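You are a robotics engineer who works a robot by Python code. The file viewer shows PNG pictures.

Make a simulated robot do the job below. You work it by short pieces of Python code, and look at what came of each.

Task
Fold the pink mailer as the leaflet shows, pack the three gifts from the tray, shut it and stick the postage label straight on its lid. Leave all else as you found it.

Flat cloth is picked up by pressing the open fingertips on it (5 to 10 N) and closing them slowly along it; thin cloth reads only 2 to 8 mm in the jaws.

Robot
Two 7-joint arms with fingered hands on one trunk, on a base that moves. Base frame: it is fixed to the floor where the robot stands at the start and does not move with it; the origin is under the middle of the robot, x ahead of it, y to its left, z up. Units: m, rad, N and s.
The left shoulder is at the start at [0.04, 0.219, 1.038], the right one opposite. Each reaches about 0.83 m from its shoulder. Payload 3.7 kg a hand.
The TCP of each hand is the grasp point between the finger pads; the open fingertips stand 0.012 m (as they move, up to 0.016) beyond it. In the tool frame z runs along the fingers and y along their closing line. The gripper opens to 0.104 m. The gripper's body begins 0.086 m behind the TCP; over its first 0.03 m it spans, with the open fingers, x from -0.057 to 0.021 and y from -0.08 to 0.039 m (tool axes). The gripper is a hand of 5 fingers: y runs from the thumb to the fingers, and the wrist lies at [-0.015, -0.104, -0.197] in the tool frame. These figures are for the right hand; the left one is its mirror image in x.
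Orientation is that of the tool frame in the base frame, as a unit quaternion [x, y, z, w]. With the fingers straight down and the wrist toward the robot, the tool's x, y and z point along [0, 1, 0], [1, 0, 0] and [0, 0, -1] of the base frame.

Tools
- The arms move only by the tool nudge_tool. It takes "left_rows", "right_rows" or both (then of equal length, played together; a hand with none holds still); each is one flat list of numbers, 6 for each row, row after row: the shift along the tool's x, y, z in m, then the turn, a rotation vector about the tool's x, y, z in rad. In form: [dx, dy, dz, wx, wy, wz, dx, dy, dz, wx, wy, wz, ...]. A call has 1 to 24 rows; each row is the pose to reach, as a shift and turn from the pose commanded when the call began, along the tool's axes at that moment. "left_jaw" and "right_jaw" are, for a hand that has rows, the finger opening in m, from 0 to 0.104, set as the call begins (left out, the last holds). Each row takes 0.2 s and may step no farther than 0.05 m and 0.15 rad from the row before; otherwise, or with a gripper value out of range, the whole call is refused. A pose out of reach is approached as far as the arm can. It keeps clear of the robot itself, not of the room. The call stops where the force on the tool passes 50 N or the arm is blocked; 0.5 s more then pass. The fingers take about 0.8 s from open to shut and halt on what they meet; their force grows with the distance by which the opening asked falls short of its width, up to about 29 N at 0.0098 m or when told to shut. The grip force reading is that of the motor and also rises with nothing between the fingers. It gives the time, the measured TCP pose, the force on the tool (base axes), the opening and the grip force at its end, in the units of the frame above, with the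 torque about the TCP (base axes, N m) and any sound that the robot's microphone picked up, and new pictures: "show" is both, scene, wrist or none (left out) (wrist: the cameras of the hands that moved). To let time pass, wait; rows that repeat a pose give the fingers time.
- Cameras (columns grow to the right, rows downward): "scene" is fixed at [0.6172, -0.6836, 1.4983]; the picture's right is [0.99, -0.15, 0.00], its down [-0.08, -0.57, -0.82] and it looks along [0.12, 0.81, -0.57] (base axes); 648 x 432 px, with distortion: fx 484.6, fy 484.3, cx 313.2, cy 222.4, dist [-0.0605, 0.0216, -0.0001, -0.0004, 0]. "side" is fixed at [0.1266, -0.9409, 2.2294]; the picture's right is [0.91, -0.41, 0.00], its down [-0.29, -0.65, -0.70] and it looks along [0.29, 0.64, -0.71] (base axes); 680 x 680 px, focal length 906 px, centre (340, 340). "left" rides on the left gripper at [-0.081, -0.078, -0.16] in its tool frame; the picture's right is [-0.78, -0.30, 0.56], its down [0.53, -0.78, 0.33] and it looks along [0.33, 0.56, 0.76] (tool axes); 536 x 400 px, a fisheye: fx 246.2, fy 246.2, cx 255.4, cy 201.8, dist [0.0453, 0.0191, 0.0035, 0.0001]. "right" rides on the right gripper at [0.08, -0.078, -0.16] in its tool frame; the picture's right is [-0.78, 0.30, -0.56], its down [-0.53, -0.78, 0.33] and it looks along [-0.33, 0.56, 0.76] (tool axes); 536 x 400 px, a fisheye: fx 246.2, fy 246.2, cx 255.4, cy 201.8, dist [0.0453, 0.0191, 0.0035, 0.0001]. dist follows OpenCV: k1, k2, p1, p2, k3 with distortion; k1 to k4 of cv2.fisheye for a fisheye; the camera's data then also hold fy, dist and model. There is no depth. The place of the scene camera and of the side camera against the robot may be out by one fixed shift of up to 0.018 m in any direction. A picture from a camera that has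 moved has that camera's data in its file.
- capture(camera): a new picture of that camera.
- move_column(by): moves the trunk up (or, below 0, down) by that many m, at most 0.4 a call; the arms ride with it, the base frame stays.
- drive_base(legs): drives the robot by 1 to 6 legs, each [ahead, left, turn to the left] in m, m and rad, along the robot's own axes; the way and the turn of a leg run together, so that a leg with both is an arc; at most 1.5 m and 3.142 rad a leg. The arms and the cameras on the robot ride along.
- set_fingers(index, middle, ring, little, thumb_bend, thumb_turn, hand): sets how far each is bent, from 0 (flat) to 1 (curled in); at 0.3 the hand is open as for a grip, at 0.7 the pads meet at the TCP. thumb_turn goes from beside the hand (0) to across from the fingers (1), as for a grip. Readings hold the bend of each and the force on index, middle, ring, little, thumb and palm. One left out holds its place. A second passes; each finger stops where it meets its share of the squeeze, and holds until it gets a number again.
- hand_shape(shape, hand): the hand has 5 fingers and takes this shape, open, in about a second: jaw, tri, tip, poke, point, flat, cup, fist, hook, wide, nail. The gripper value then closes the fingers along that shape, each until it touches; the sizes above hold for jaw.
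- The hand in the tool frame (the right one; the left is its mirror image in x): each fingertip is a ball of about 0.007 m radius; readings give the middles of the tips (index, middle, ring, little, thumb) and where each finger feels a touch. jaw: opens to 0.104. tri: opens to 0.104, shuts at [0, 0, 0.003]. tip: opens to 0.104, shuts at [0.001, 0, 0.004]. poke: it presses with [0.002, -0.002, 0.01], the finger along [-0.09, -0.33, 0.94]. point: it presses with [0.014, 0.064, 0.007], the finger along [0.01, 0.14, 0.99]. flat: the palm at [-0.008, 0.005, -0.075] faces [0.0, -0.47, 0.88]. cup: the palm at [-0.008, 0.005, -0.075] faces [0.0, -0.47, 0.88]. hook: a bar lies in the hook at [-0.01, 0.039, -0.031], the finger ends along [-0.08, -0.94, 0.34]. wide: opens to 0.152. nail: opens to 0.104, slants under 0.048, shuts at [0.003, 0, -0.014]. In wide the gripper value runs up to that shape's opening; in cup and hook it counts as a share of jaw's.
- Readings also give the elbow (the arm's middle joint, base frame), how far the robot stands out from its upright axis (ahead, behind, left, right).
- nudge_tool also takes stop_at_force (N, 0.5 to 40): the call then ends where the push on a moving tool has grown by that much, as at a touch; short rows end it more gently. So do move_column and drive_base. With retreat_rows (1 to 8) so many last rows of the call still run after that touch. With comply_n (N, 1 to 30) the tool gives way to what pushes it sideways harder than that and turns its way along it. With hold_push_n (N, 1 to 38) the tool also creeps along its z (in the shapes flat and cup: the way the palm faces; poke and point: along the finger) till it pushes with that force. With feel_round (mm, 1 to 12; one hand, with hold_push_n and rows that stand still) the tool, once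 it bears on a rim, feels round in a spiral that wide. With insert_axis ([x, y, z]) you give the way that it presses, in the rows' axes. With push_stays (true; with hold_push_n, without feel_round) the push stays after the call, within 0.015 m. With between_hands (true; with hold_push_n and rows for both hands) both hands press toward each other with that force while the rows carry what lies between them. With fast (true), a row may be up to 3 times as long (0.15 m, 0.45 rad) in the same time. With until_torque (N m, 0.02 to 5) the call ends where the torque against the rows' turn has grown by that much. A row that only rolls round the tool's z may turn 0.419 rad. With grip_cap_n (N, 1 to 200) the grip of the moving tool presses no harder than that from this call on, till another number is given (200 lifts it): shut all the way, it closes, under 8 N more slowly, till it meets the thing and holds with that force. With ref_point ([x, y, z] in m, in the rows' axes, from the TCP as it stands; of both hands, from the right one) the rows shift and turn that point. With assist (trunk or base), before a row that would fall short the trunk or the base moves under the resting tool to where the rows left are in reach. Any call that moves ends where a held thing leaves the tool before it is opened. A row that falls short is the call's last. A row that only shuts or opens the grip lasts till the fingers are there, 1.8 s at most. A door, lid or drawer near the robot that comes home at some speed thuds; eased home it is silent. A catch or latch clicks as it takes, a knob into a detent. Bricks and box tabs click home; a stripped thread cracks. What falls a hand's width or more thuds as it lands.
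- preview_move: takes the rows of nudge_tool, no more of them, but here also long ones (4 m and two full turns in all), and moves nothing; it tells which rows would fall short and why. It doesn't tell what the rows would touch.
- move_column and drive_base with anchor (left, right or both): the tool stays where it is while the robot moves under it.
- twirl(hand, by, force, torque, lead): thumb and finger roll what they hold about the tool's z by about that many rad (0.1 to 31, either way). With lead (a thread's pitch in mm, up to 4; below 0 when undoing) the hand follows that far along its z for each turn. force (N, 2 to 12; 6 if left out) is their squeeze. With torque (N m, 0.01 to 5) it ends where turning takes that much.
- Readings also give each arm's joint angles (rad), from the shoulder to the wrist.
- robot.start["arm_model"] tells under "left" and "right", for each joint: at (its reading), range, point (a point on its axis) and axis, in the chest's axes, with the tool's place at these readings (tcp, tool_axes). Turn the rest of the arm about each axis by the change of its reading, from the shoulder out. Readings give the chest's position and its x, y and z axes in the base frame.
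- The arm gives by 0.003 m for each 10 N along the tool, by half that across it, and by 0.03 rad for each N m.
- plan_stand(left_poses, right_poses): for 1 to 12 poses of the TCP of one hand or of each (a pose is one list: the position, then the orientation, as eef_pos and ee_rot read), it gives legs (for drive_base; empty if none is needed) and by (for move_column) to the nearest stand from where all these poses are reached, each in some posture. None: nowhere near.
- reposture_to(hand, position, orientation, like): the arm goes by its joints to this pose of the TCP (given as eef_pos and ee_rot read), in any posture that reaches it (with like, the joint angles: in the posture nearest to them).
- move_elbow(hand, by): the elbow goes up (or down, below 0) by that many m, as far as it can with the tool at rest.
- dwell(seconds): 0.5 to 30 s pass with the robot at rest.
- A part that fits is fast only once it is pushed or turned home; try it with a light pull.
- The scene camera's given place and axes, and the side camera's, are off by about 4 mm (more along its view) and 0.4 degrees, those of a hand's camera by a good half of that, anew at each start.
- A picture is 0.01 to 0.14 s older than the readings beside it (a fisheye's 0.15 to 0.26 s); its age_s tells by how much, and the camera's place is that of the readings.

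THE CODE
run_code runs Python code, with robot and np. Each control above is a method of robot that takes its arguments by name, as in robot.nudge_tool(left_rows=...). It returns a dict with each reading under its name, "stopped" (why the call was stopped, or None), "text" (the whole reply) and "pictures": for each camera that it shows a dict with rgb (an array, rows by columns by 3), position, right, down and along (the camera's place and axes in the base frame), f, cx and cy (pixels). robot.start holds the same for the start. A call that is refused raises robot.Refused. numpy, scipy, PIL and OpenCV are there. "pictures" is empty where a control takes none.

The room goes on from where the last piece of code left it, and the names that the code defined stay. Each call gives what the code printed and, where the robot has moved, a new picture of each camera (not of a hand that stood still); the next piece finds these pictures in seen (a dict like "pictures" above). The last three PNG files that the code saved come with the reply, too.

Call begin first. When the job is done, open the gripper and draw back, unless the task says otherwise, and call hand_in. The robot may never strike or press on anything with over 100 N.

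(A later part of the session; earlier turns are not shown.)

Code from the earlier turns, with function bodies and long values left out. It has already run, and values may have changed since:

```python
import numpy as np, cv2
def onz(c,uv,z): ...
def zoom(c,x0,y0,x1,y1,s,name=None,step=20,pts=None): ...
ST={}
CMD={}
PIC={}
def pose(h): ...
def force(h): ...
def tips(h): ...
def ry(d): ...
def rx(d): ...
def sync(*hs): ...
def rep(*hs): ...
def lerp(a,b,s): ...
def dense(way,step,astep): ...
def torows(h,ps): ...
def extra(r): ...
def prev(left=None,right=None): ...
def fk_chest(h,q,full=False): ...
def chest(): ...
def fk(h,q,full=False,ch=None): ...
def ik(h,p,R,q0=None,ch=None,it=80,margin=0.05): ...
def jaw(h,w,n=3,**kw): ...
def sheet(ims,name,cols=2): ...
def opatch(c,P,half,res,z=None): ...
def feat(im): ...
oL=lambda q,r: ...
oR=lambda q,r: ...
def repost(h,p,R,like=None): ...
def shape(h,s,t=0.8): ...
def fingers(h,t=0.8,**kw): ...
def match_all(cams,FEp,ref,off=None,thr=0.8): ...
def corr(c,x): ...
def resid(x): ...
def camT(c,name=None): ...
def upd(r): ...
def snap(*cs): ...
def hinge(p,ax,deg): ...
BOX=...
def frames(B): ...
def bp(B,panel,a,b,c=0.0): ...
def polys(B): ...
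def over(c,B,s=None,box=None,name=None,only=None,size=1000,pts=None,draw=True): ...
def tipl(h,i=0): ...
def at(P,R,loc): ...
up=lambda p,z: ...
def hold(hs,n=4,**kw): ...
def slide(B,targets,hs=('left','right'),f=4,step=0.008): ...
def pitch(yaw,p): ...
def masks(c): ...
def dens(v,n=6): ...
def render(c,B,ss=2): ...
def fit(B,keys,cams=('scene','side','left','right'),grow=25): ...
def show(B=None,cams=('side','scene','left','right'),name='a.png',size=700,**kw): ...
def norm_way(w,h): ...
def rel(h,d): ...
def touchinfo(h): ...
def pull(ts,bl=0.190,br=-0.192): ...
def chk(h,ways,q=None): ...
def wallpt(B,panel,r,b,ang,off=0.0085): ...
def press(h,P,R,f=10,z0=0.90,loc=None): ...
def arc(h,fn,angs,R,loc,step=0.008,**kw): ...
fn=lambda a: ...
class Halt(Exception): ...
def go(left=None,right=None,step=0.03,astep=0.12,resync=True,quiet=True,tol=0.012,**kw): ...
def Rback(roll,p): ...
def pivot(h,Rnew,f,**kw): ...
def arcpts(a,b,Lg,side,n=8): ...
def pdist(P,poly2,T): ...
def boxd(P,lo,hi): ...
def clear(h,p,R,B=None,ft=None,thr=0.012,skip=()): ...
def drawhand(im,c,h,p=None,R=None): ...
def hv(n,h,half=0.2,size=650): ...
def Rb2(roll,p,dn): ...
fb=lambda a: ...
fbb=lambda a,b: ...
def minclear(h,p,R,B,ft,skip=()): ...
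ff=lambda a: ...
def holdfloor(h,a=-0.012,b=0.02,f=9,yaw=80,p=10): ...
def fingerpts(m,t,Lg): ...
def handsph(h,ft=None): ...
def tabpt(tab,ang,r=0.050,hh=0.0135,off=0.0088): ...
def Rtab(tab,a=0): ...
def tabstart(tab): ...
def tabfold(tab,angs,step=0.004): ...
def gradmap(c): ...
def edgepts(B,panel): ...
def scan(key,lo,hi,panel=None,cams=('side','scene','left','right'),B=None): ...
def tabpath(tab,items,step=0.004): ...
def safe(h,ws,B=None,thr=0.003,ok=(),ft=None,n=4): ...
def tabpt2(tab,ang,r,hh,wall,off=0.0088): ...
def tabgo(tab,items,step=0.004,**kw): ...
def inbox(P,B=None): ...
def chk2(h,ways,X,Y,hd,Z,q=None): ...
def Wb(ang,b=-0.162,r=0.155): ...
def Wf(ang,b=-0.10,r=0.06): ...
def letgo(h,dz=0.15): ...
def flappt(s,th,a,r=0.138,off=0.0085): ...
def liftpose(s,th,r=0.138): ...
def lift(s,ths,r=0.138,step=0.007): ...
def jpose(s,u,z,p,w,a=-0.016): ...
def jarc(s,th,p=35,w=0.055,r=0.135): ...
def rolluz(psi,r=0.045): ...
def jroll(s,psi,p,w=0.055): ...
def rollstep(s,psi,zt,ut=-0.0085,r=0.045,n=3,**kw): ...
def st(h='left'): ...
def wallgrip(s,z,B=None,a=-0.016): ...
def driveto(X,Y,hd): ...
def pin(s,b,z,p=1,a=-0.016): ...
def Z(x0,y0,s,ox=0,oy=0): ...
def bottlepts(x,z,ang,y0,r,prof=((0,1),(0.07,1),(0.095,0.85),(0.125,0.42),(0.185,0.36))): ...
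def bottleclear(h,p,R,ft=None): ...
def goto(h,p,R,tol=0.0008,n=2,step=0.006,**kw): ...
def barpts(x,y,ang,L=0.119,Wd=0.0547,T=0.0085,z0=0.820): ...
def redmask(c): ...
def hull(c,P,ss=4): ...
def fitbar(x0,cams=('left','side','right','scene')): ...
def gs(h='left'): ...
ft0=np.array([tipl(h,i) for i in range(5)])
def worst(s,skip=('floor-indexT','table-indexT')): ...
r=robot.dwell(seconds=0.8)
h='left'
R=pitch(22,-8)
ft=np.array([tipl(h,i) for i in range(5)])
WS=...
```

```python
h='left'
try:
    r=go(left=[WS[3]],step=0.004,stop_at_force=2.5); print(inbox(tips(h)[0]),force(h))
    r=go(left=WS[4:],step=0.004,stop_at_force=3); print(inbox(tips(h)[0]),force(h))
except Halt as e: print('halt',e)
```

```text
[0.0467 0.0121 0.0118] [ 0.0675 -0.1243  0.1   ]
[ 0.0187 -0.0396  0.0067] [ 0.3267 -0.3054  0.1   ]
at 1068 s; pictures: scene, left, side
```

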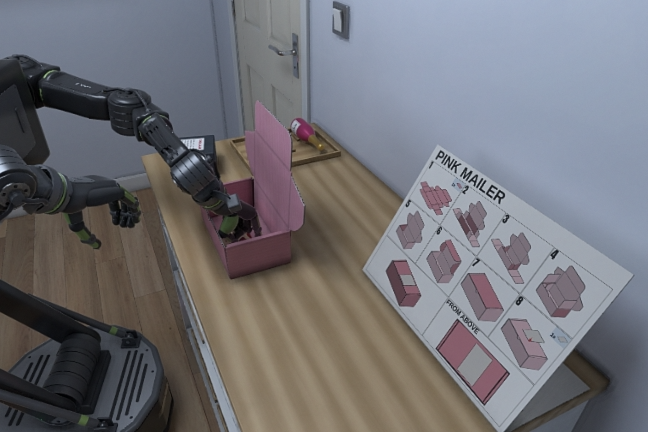

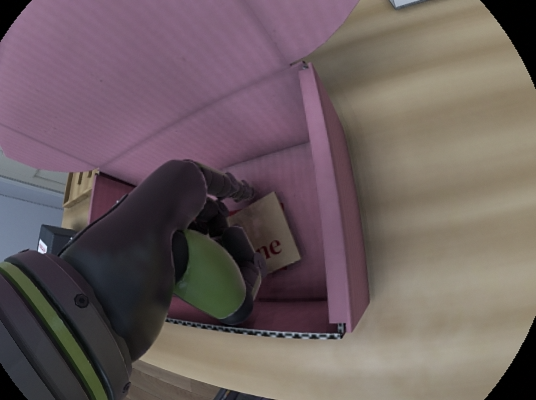

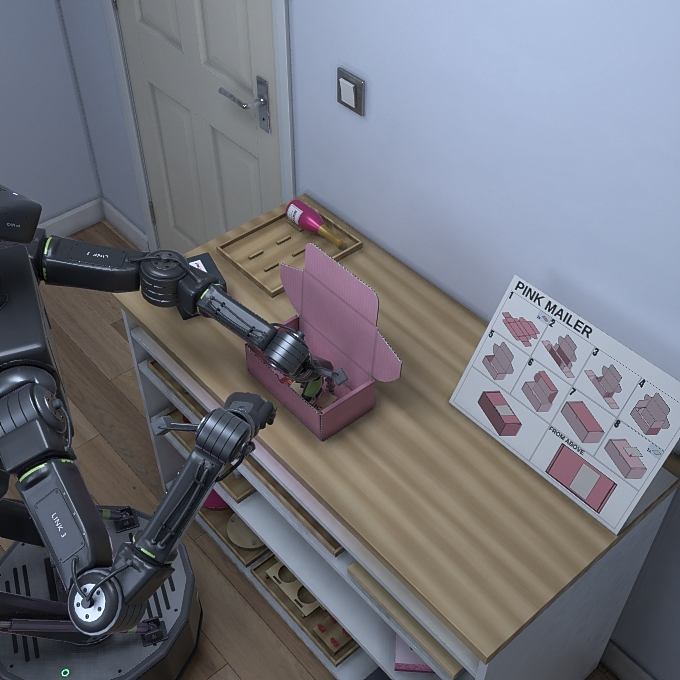

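```python
h='left'
p,R=pose(h)
go(left=[(p+[0.002,0.002,0.03],R),(p+[0.0,0.02,0.125],R)],step=0.012)
go(left=[(np.array([0.60,0.14,0.98]),pitch(5,8))],step=0.02,astep=0.08)
snap('scene','side','left','right')
B=dict(BOX);B.update(x=0.635,y=0.058,yaw=0)
fit(B,['x','y','yaw'],cams=('scene','side','left'),grow=15)
fit(B,['x','y','yaw','lid'],cams=('scene','side','left'),grow=8)
show(B,cams=('side','scene','left'))
```

```text
{'x': 0.6327, 'y': 0.0564, 'yaw': -0.7873} 5966 -> 4844
{'x': 0.6325, 'y': 0.0567, 'yaw': -0.8371, 'lid': -2.1685} 4324 -> 4249
at 1073 s; pictures: scene, left, side, a.png
```

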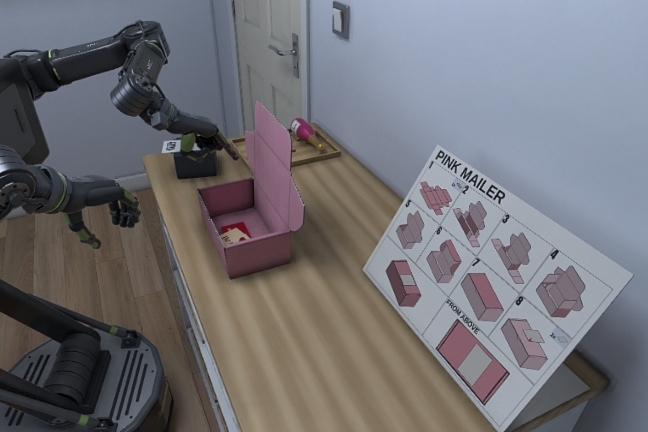

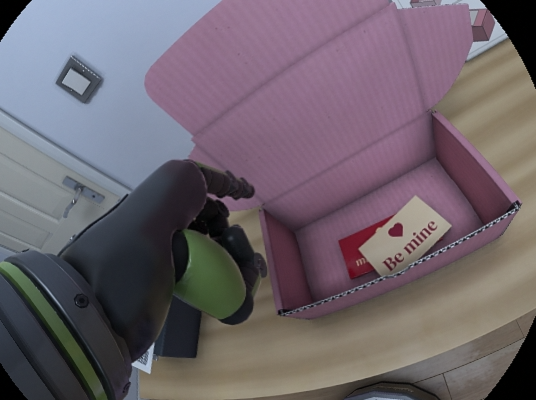

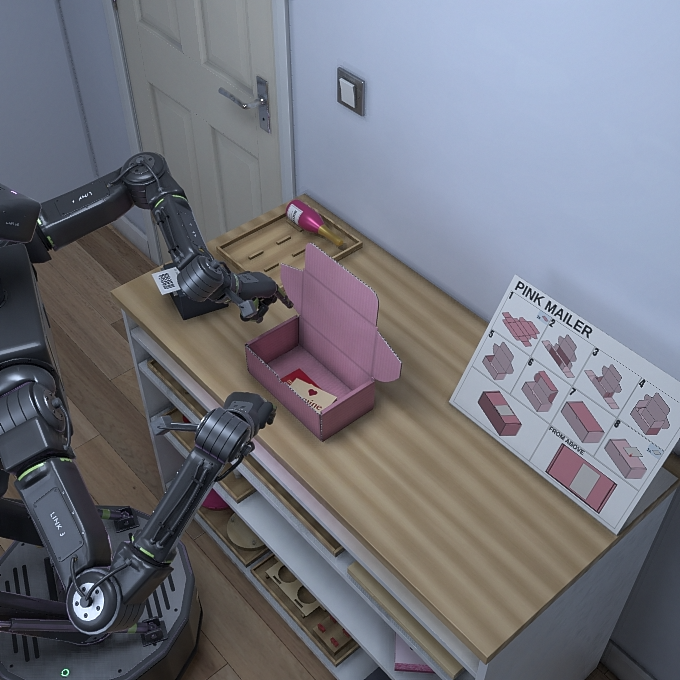

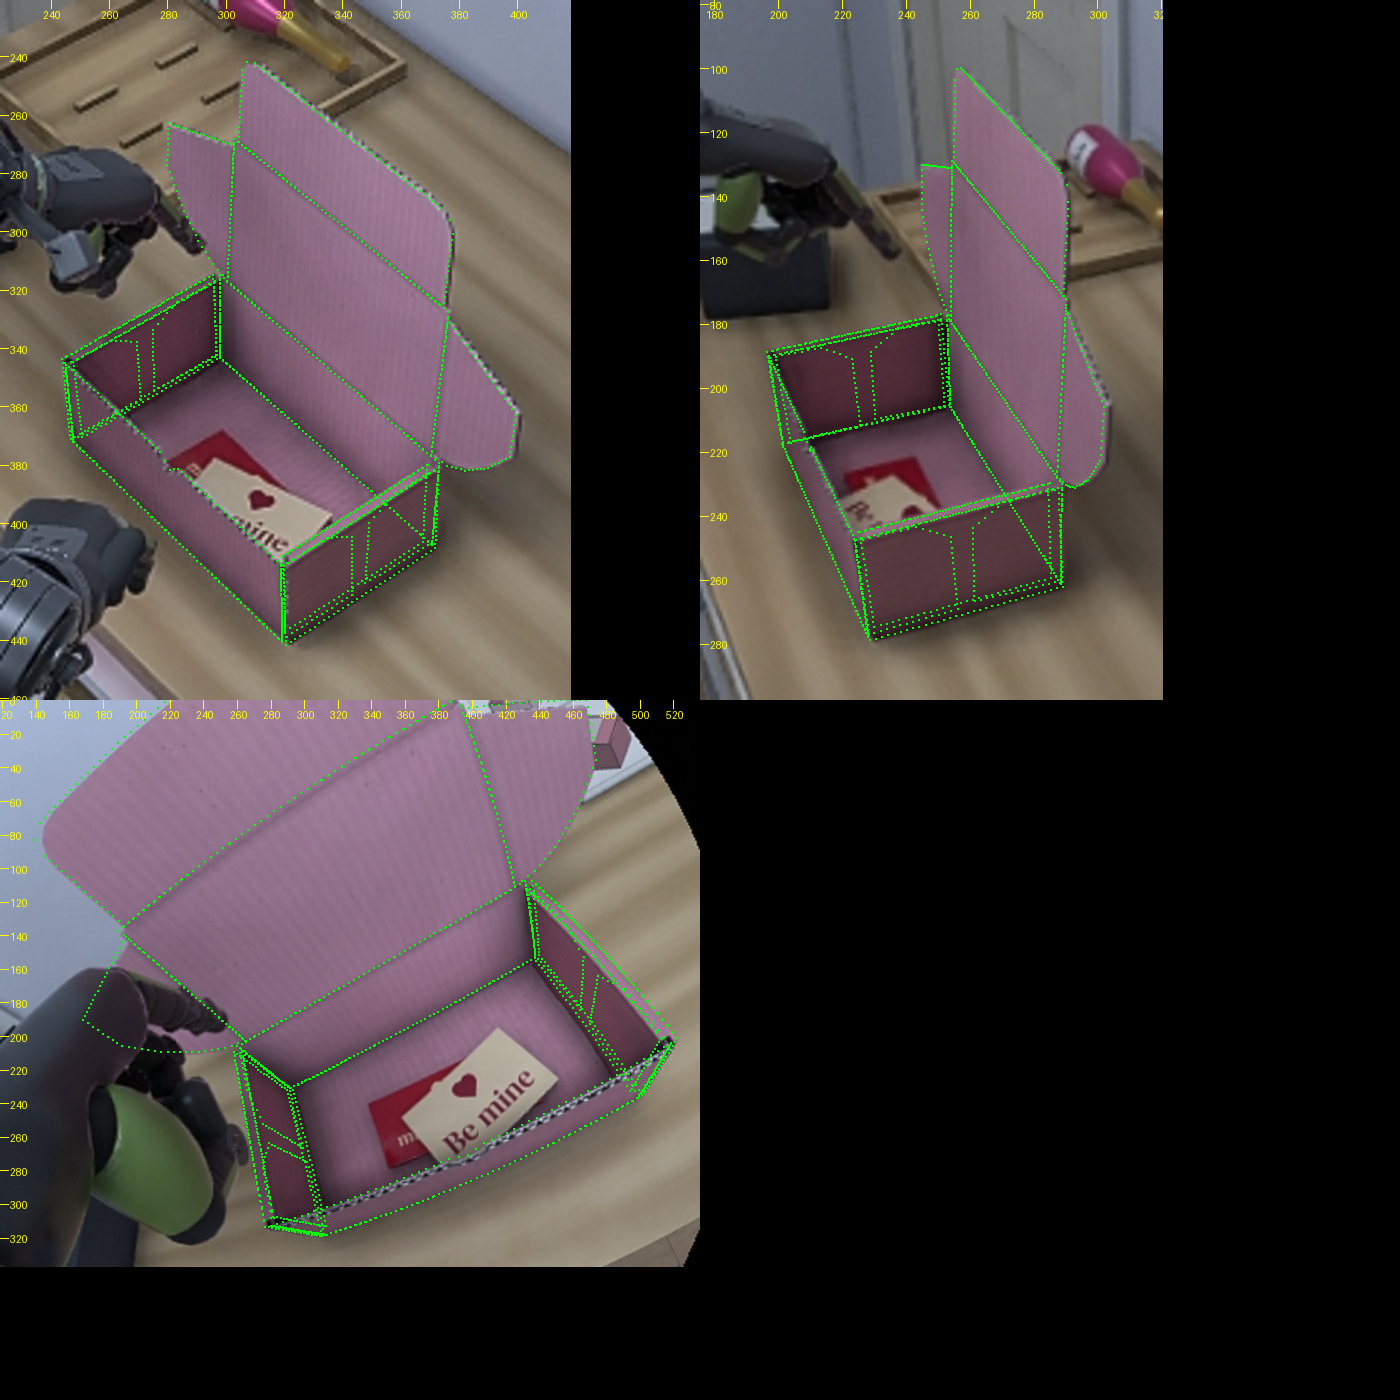

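```python
BOX.update(B)
c=PIC['left']
zoom(c,330,180,470,300,7,name='a.png')
for n,uv in {'A':(414.5,195.5),'B':(451,225),'D':(358,247.5)}.items():
    print(n,inbox(onz(c,uv,0.832)))
for n,uv in {'chocBL':(338,241),'chocFL':(349,278)}.items():
    print(n,inbox(onz(c,uv,0.829)))
```

```text
A [ 0.0227 -0.0578  0.011 ]
B [-0.0324 -0.0768  0.011 ]
D [-0.0058  0.0343  0.011 ]
chocBL [0.0156 0.0562 0.008 ]
chocFL [-0.0366  0.0583  0.008 ]
at 1073 s; pictures: a.png
```

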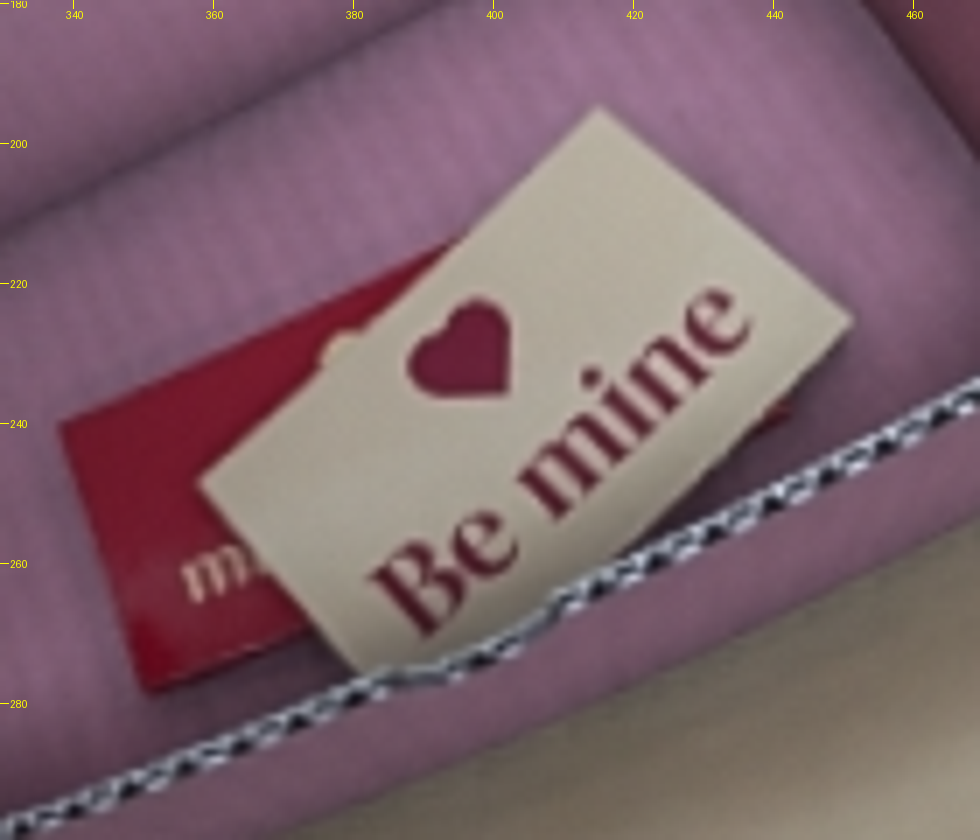

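```python
for yaw in (0,15,30):
    for p in (-20,-15,-10,-5,0):
        R=pitch(yaw,p)
        out=[]
        for abz in [(-0.025,0.012,0.06),(-0.025,0.012,0.019),(-0.012,0.014,0.019),(-0.056,-0.035,0.011)]:
            P,_=at(bp(BOX,'floor',*abz),R,ft0[0])
            out.append(worst(clear(h,P,R,BOX,ft=ft0)))
        print(yaw,p,out)
```

```text
0 -20 [(12, ''), (12, ''), (12, ''), (-4, 'front-thumb')]
0 -15 [(12, ''), (12, ''), (12, ''), (-9, 'front-thumb')]
0 -10 [(12, ''), (12, ''), (12, ''), (-9, 'front-thumb')]
0 -5 [(12, ''), (9, 'front-thumb'), (12, ''), (-9, 'front-thumb')]
0 0 [(12, ''), (3, 'front-thumb'), (12, ''), (-10, 'front-thumb')]
15 -20 [(12, ''), (12, ''), (12, ''), (2, 'front-thumb')]
15 -15 [(12, ''), (12, ''), (12, ''), (-4, 'front-thumb')]
15 -10 [(12, ''), (12, ''), (12, ''), (-10, 'front-thumb')]
15 -5 [(12, ''), (12, ''), (12, ''), (-10, 'front-thumb')]
15 0 [(12, ''), (9, 'front-thumb'), (12, ''), (-10, 'front-thumb')]
30 -20 [(12, ''), (12, ''), (12, ''), (-6, 'front-littleT')]
30 -15 [(12, ''), (12, ''), (12, ''), (-9, 'front-little')]
30 -10 [(12, ''), (12, ''), (12, ''), (-9, 'front-little')]
30 -5 [(12, ''), (10, 'front-littleT'), (12, ''), (-10, 'front-ring')]
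30 0 [(12, ''), (6, 'front-littleT'), (12, ''), (-10, 'front-thumb')]
at 1073 s; pictures: none, as the robot has not moved
```

```python
h='left'
fingers(h,index=0.66)
ft=np.array([tipl(h,i) for i in range(5)]);print(np.round(ft[0],4))
R=pitch(8,-6)
WS=[at(bp(BOX,'floor',*abz),R,ft[0]) for abz in [(-0.022,0.012,0.125),(-0.024,0.012,0.06),(-0.026,0.012,0.028),(-0.026,0.012,0.010)]]
safe(h,WS[:3],BOX,ft=ft)
go(left=WS[:3],step=0.015,astep=0.08)
goto(h,*WS[2])
r=go(left=[WS[3]],step=0.002,stop_at_force=1.2)
print(inbox(tips(h)[0]),force(h)); st(h)
```

```text
[-0.0049  0.0119  0.0041]
at [0.5995 0.0727 0.8544] F [1.5 0.6 2.5] [0.1, 0.0, 0.0, 0.1, 3.0, 0.0]
NOTE: stopped in row 3 (left hand): the force on the tool changed by as much as was asked; the commanded pose now lies on the row's line, as far along as the tool got
[-0.021   0.0123  0.0262] [ 0.902  -0.4758  2.2   ]
open 0.0327 g 0.9 F [ 0.9 -0.5  2.2] [0.0, 0.1, 0.1, 0.0, 1.9, 0.1] mid [-0.034   0.0247  0.0793] thumb [-0.0316  0.0103  0.0729] []
at 1079 s; pictures: scene, left, side
```

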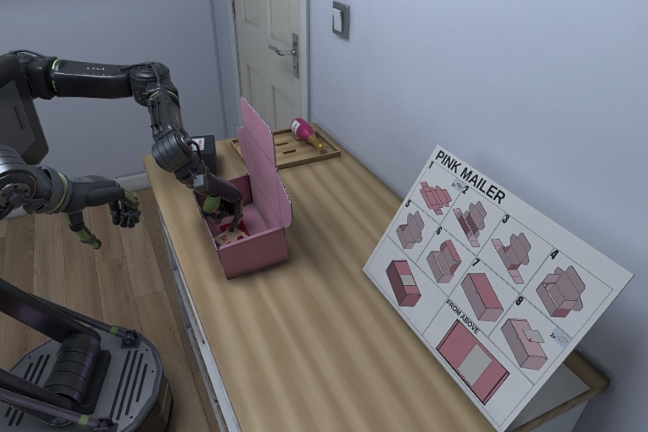

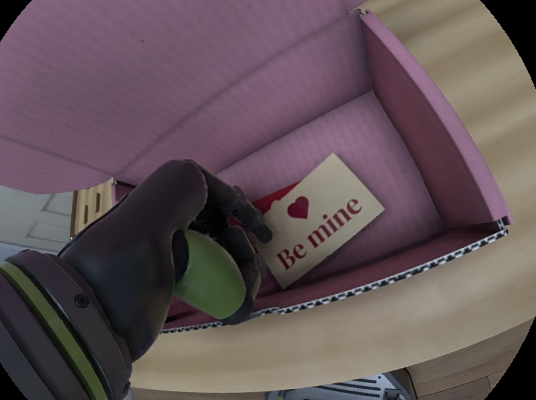

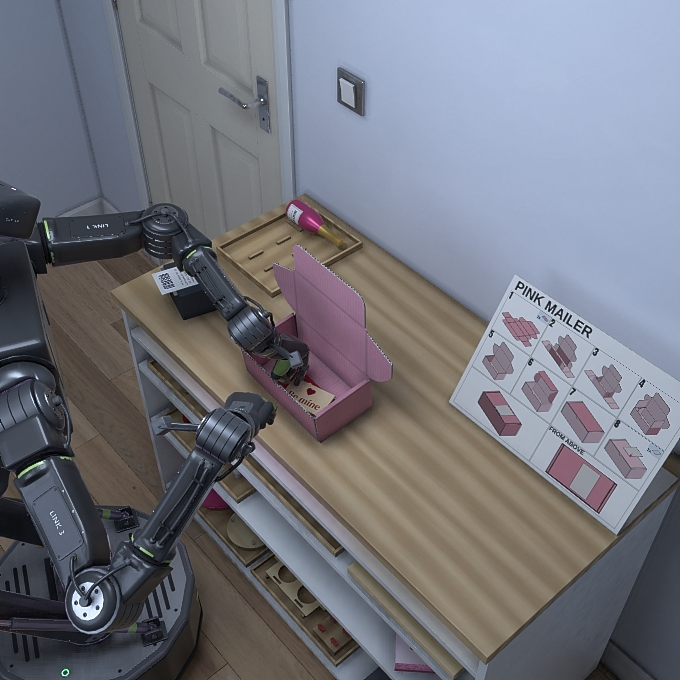

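```python
h='left'
p,R=pose(h)
go(left=[(p+[0.004,0,0.012],R),(p+[0.012,0,0.03],R)],step=0.002); st(h)
r=robot.dwell(seconds=0.6);upd(r);print(r['left_bend'],np.round(tipl(h,0),4))
snap('scene','side','left')
B=dict(BOX)
fit(B,['x','y','yaw'],cams=('scene','side','left'),grow=10)
show(B,cams=('side','scene','left'))
```

```text
open 0.0327 g 0.1 F [ 0.5 -0.4  0.4] [0.0, 0.1, 0.0, 0.1, 0.0, 0.0] mid [-0.024   0.0249  0.1069] thumb [-0.0216  0.0105  0.1005] []
[0.66, 0.93, 0.95, 0.96, 1.0, 1.0] [-0.0056  0.0128  0.0044]
{'x': 0.6201, 'y': 0.0582, 'yaw': 1.6172} 13955 -> 5009
at 1084 s; pictures: scene, left, side, a.png
```

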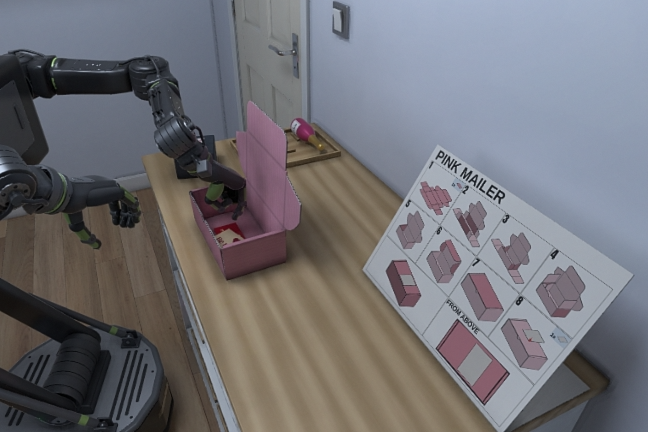

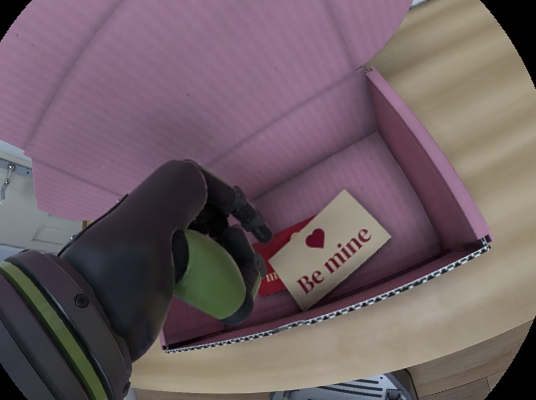

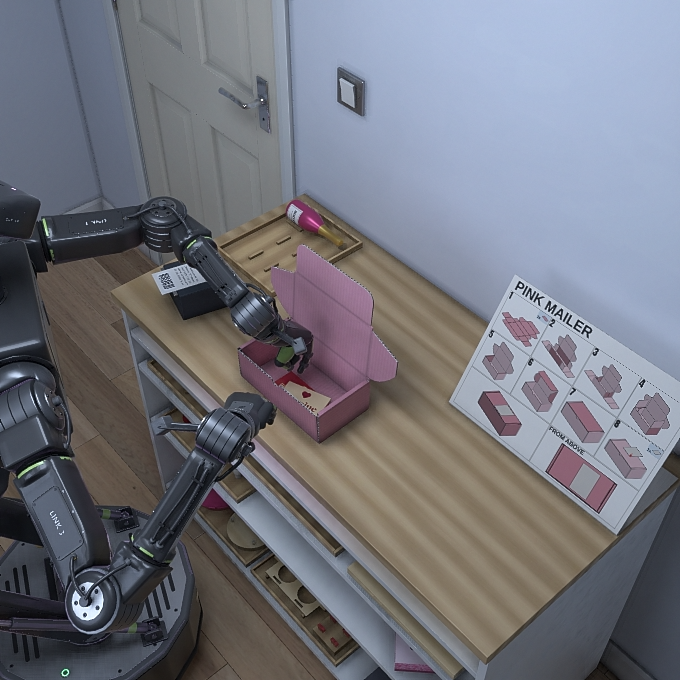

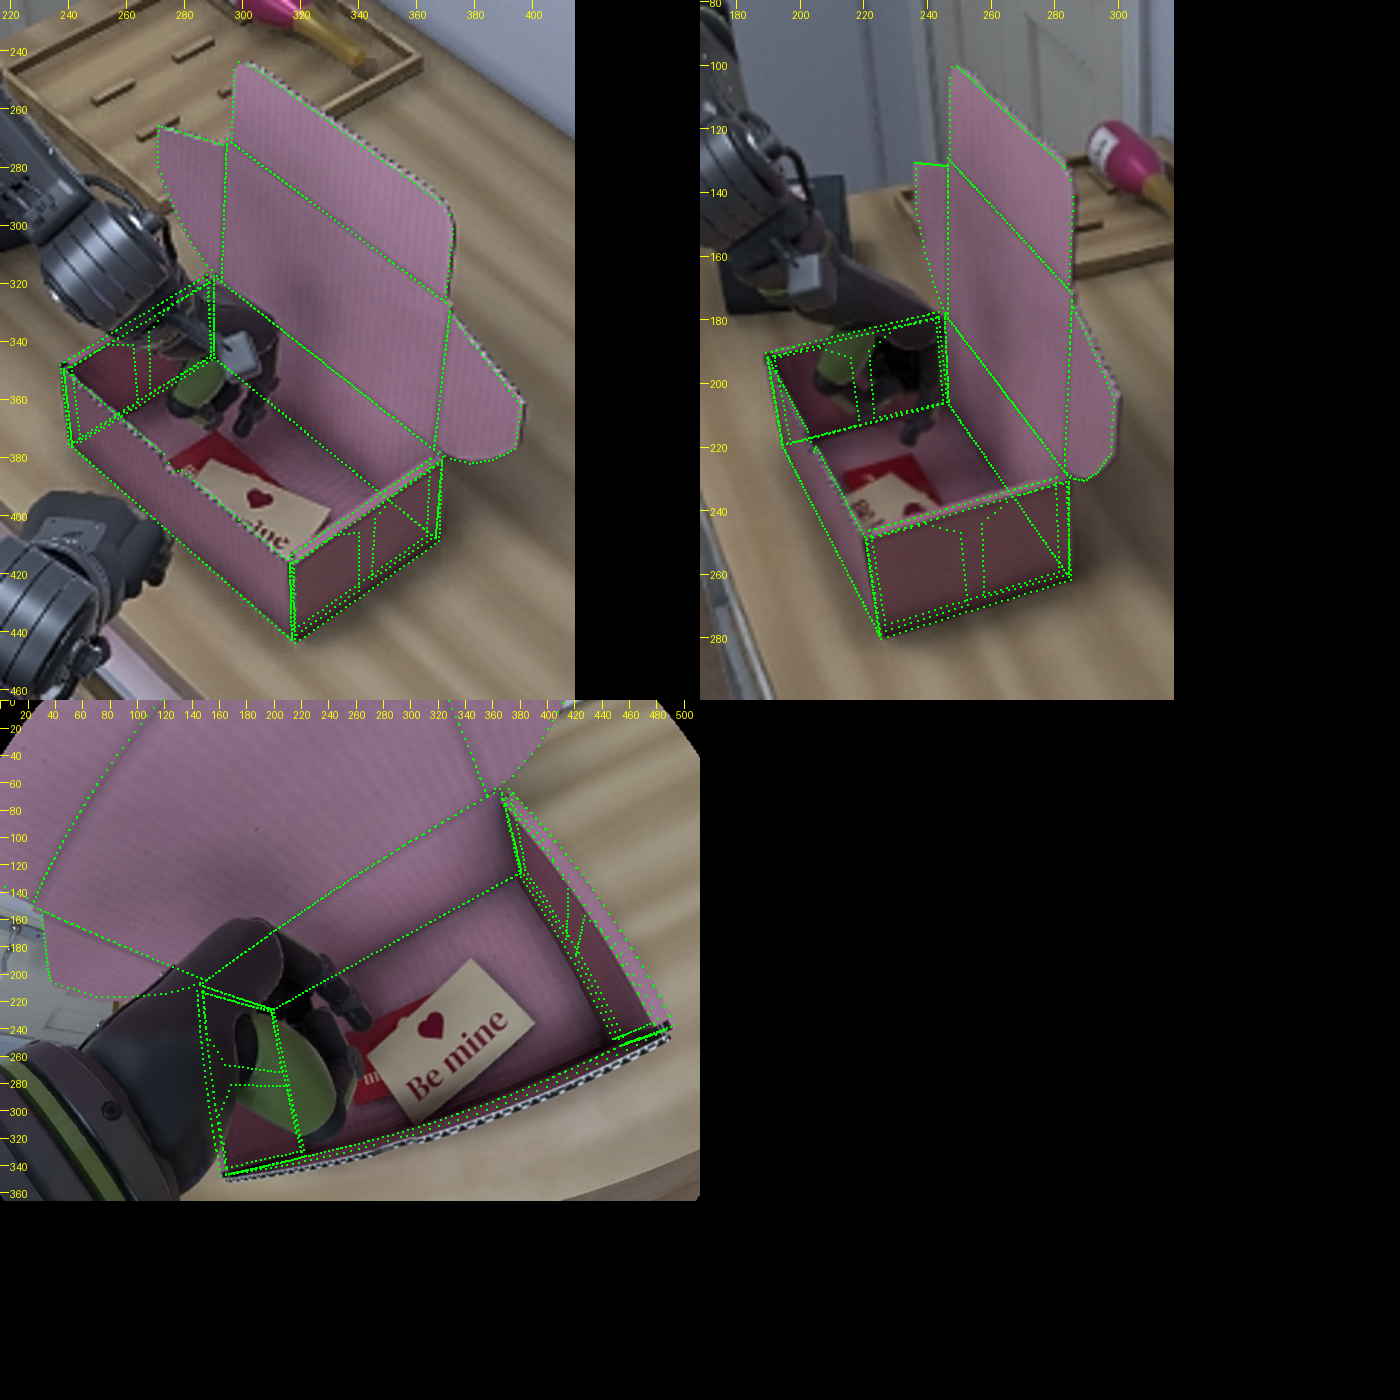

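```python
BOX.update(B)
c=PIC['left']
for n,uv in {'A':(344.5,189.5),'B':(391,236),'C':(303,311),'D':(268,260)}.items():
    print(n,inbox(onz(c,uv,0.832)))
for n,uv in {'chocFL':(258,296)}.items():
    print(n,inbox(onz(c,uv,0.829)))
zoom(c,240,170,420,330,6,name='a.png');None
```

```text
A [ 0.0213 -0.0586  0.011 ]
B [-0.0338 -0.0777  0.011 ]
C [-0.0657  0.0163  0.011 ]
D [-0.0094  0.035   0.011 ]
chocFL [-0.0392  0.0585  0.008 ]
at 1084 s; pictures: a.png
```

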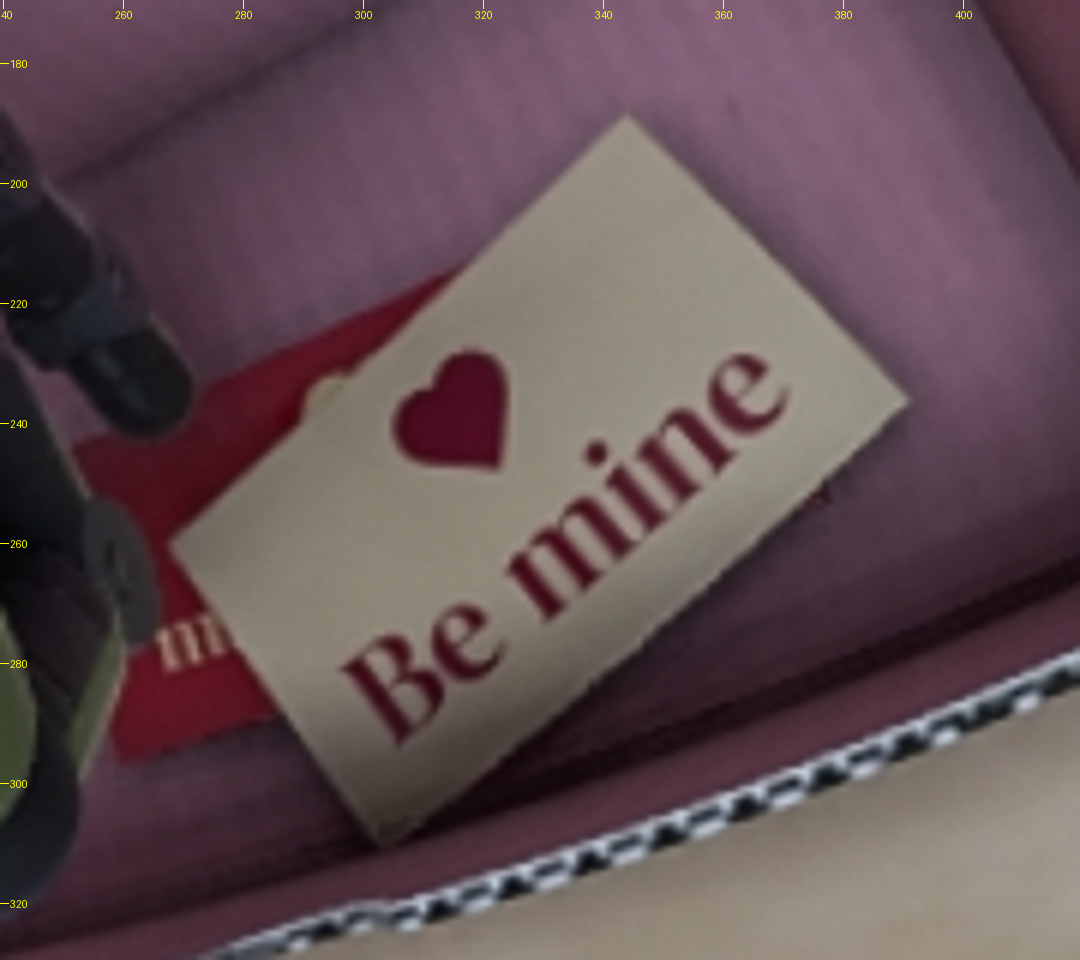

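```python
h='left'
ft=np.array([tipl(h,i) for i in range(5)])
R=pitch(8,-12)
WS=[at(bp(BOX,'floor',*abz),R,ft[0]) for abz in [(-0.012,0.014,0.056),(-0.016,0.014,0.028),(-0.016,0.014,0.010)]]
for w in WS: print(clear(h,w[0],w[1],BOX,ft=ft,thr=0.03))
go(left=WS[:1],step=0.005,astep=0.03); st(h)
go(left=WS[1:2],step=0.004,stop_at_force=1.5); st(h)
r=go(left=[WS[2]],step=0.002,stop_at_force=1.2)
print(inbox(tips(h)[0]),force(h)); st(h)
```

```text
floor-indexT 19, front-thumb 22, table-indexT 22
floor-indexT 1, floor-middle 30, front-thumb 16, table-indexT 4
open 0.0327 g 0.0 F [-0.  -0.5 -1. ] [0.0, 0.0, 0.0, 0.1, 0.0, 0.0] mid [-0.0193  0.0265  0.1101] thumb [-0.0181  0.0119  0.1036] []
open 0.0327 g 0.0 F [-0.2 -0.5 -0.1] [0.0, 0.1, 0.0, 0.0, 0.0, 0.1] mid [-0.0229  0.0287  0.0821] thumb [-0.0217  0.0142  0.0756] []
NOTE: stopped in row 6 (left hand): the force on the tool changed by as much as was asked; the commanded pose now lies on the row's line, as far along as the tool got
[-0.0154  0.0135  0.0224] [ 0.8629 -0.2556 -0.6   ]
open 0.0327 g 0.0 F [ 0.9 -0.3 -0.6] [0.0, 0.1, 0.0, 0.0, 0.5, 0.0] mid [-0.0227  0.0272  0.0763] thumb [-0.0215  0.0126  0.0699] []
at 1088 s; pictures: scene, left, side
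```

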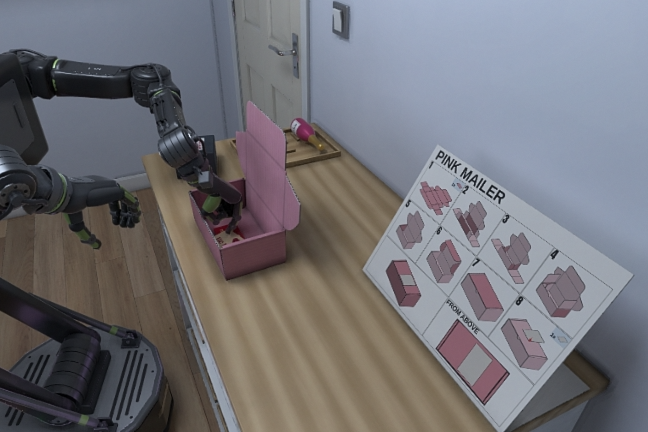

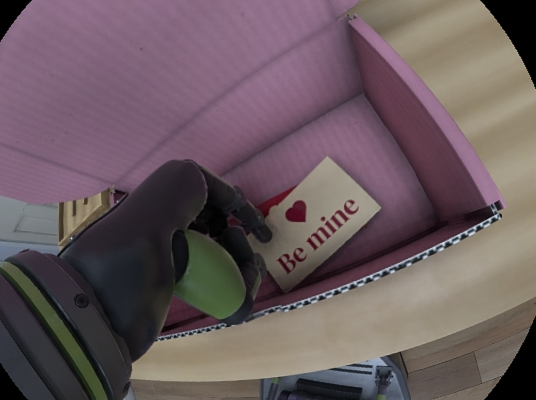

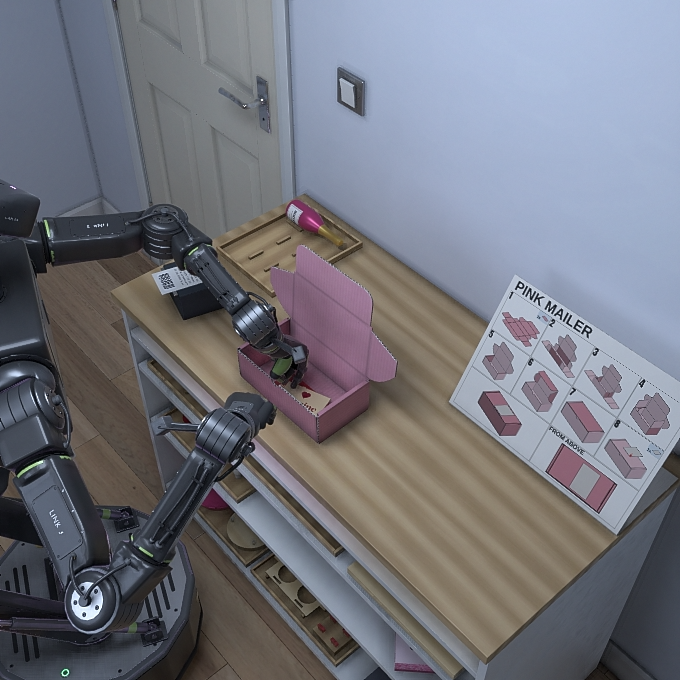

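```python
h='left'
p,R=pose(h)
go(left=[(p+[0.012,0,0.005],R)],step=0.003); st(h)
fingers(h,index=0.74)
ft=np.array([tipl(h,i) for i in range(5)]);print(np.round(ft[0],4),inbox(tips(h)[0]))
WS=[at(bp(BOX,'floor',*abz),R,ft[0]) for abz in [(-0.016,0.014,0.026),(-0.016,0.014,0.010)]]
print(inbox(WS[0][0]),inbox(pose(h)[0]))
go(left=WS[:1],step=0.003); st(h)
r=go(left=[WS[1]],step=0.002,stop_at_force=1.5)
print(inbox(tips(h)[0]),force(h)); st(h)
```

```text
open 0.0327 g 0.0 F [-0.1  0.  -1. ] [0.0, 0.1, 0.1, 0.0, 0.2, 0.1] mid [-0.0086  0.0276  0.0806] thumb [-0.0073  0.013   0.0742] []
[-0.0042 -0.0023 -0.0025] [-0.0148  0.0138  0.0364]
[-0.0147  0.0184  0.0231] [-0.0136  0.0181  0.0335]
open 0.0239 g 0.1 F [ 0.3 -1.2  0. ] [0.0, 0.0, 0.1, 0.0, 0.0, 0.1] mid [-0.0123  0.0251  0.0707] thumb [-0.0111  0.0106  0.0643] []
NOTE: stopped in row 6 (left hand): the force on the tool changed by as much as was asked; the commanded pose now lies on the row's line, as far along as the tool got
[-0.0174  0.0111  0.0196] [-0.8061  0.4474  3.7   ]
open 0.0248 g 1.8 F [-0.8  0.4  3.7] [3.7, 0.0, 0.1, 0.1, 0.0, 0.0] mid [-0.0116  0.027   0.0653] thumb [-0.0104  0.0124  0.0589] []
at 1094 s; pictures: scene, left, side
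```

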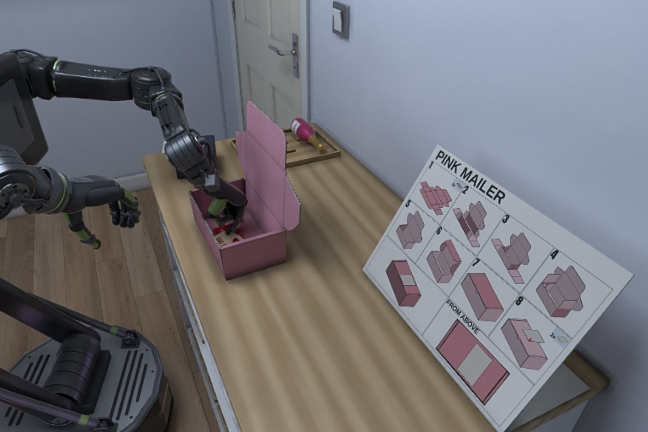

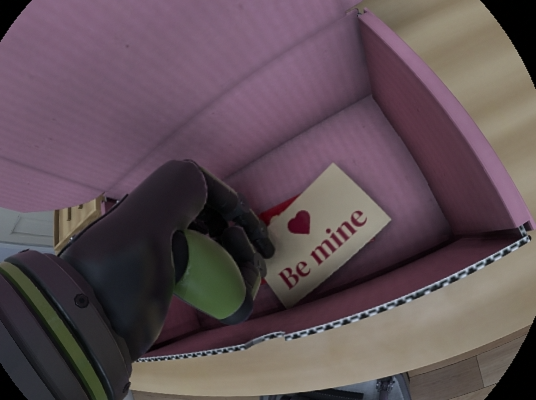

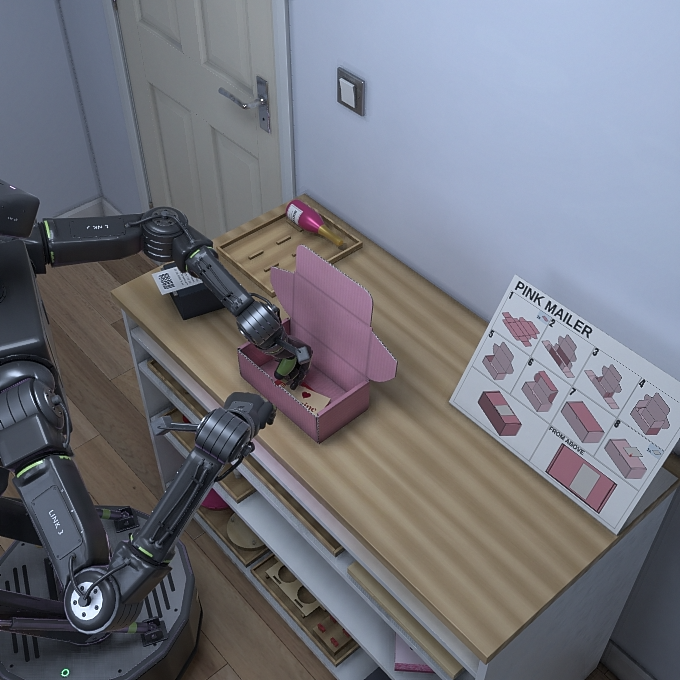

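```python
h='left'
p,R=CMD[h] if False else pose(h)
r=go(left=[(p+[0.014,0.002,-0.0003],R)],step=0.002); st(h); print(inbox(tips(h)[0]))
p,R=pose(h)
go(left=[(p+[0.0,0.0,0.04],R),(p+[0,0.01,0.11],pitch(8,0))],step=0.008,astep=0.05); st(h)
snap('scene','side','left')
B=dict(BOX)
fit(B,['x','y','yaw'],cams=('scene','side','left'),grow=10)
show(B,cams=('side','scene','left'))
```

```text
open 0.0232 g 2.1 F [-0.6 -0.7  4.4] [4.2, 0.0, 0.0, 0.1, 0.0, 0.1] mid [0.0025 0.0284 0.0628] thumb [0.0037 0.0138 0.0565] []
[-0.0011  0.0134  0.0192]
open 0.0238 g 0.0 F [0.4 0.5 0. ] [0.1, 0.0, 0.0, 0.0, 0.0, 0.1] mid [-0.0061  0.0368  0.1718] thumb [-0.0036  0.0224  0.1654] []
{'x': 0.618, 'y': 0.0582, 'yaw': 2.2056} 4452 -> 3722
at 1100 s; pictures: scene, left, side, a.png
```

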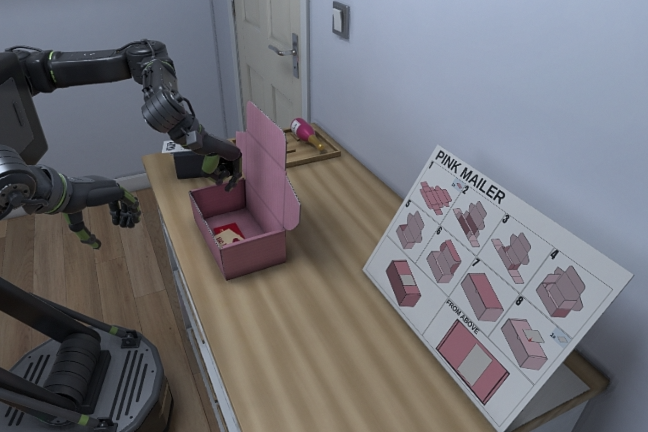

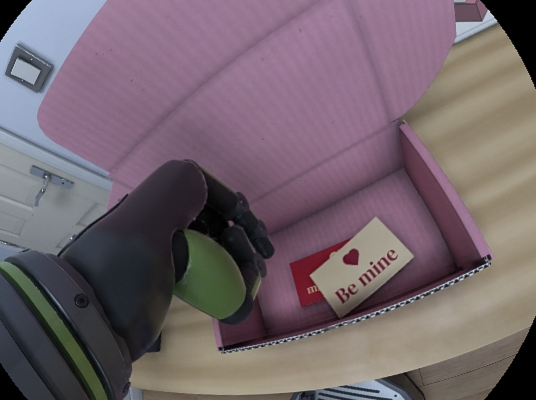

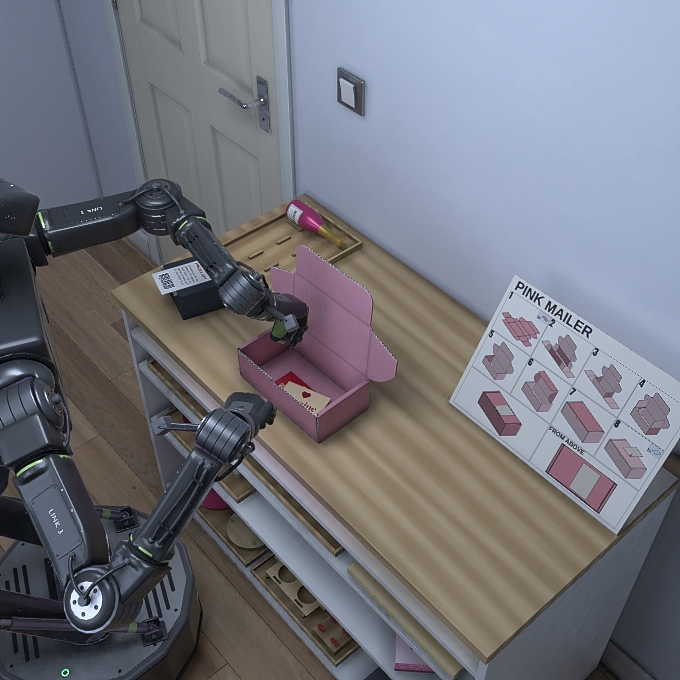

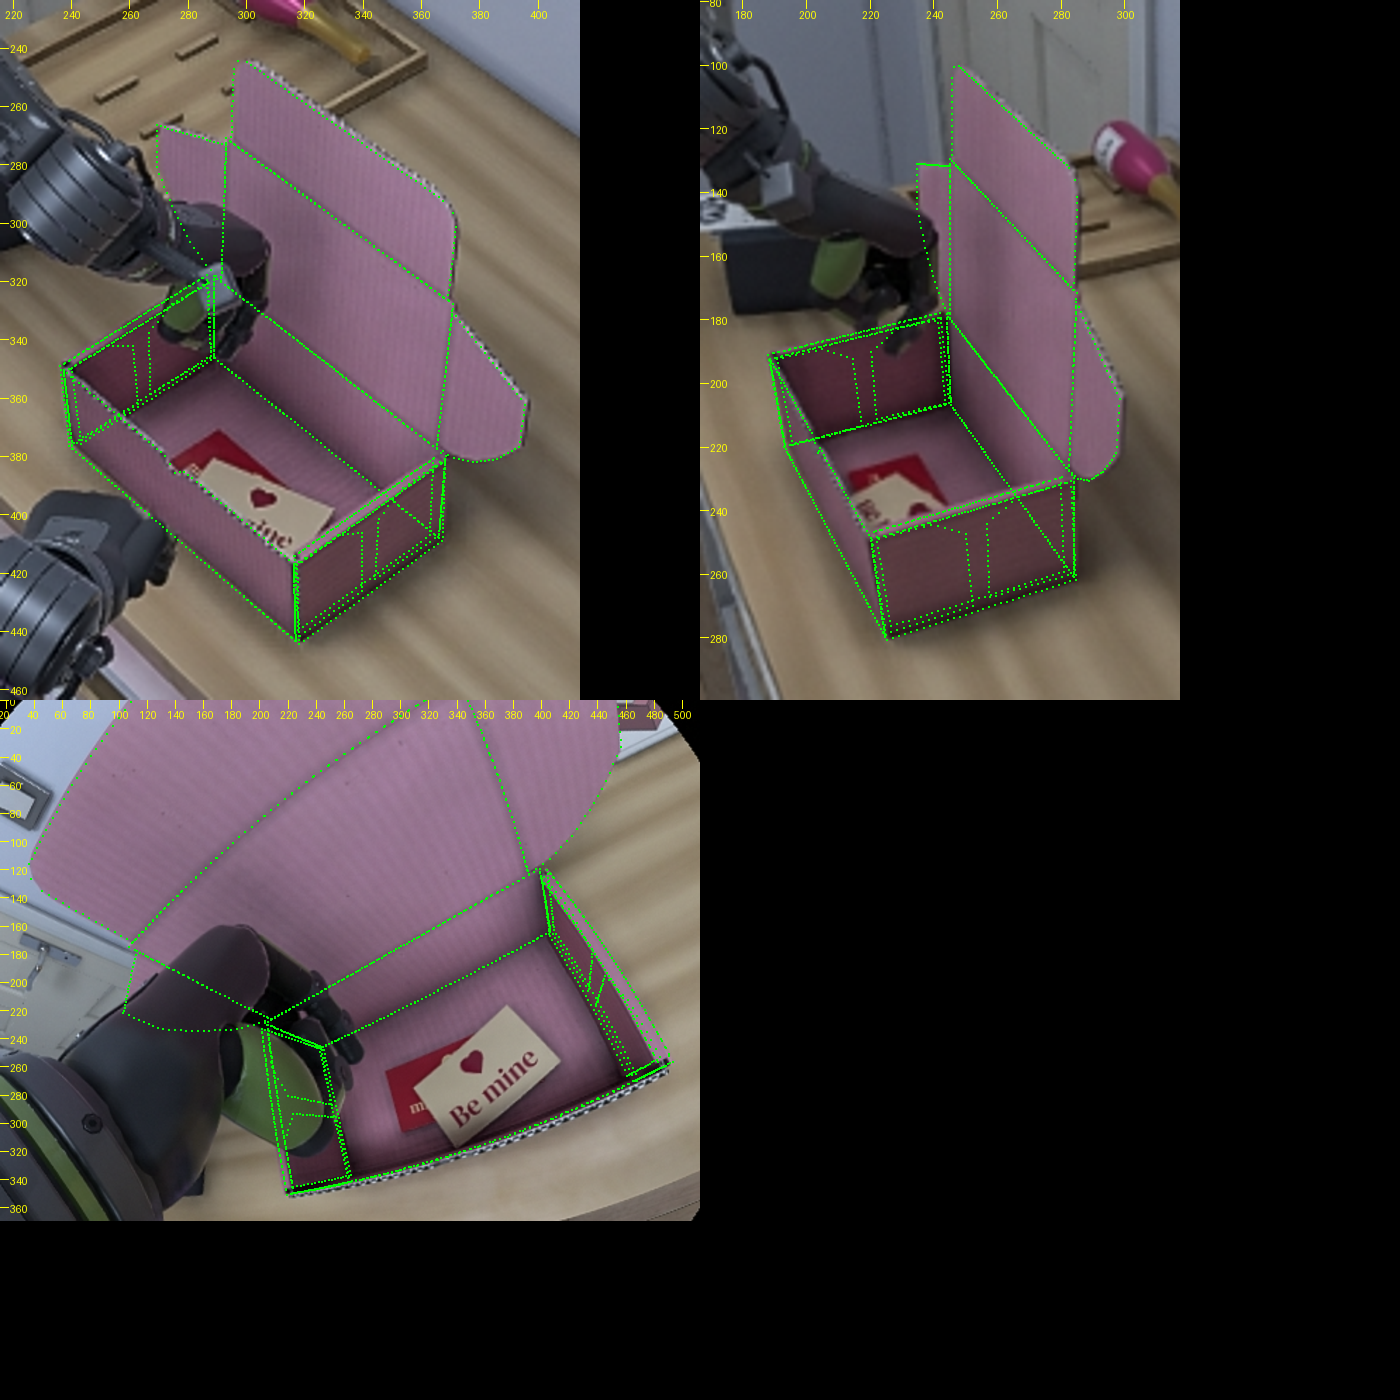

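```python
BOX.update(B)
c=PIC['left']
for n,uv in {'A':(375,217),'B':(414,256),'C':(339,317.5),'D':(309,275)}.items():
    print(n,inbox(onz(c,uv,0.832)))
for n,uv in {'chocFL':(301,306),'chocBL':(290,263)}.items():
    print(n,inbox(onz(c,uv,0.829)))
zoom(c,270,200,430,340,6,name='a.png');None
```

```text
A [ 0.0232 -0.0577  0.011 ]
B [-0.0329 -0.0775  0.011 ]
C [-0.0632  0.0178  0.011 ]
D [-0.0071  0.0363  0.011 ]
chocFL [-0.0377  0.0576  0.008 ]
chocBL [0.0161 0.0562 0.008 ]
at 1100 s; pictures: a.png
```

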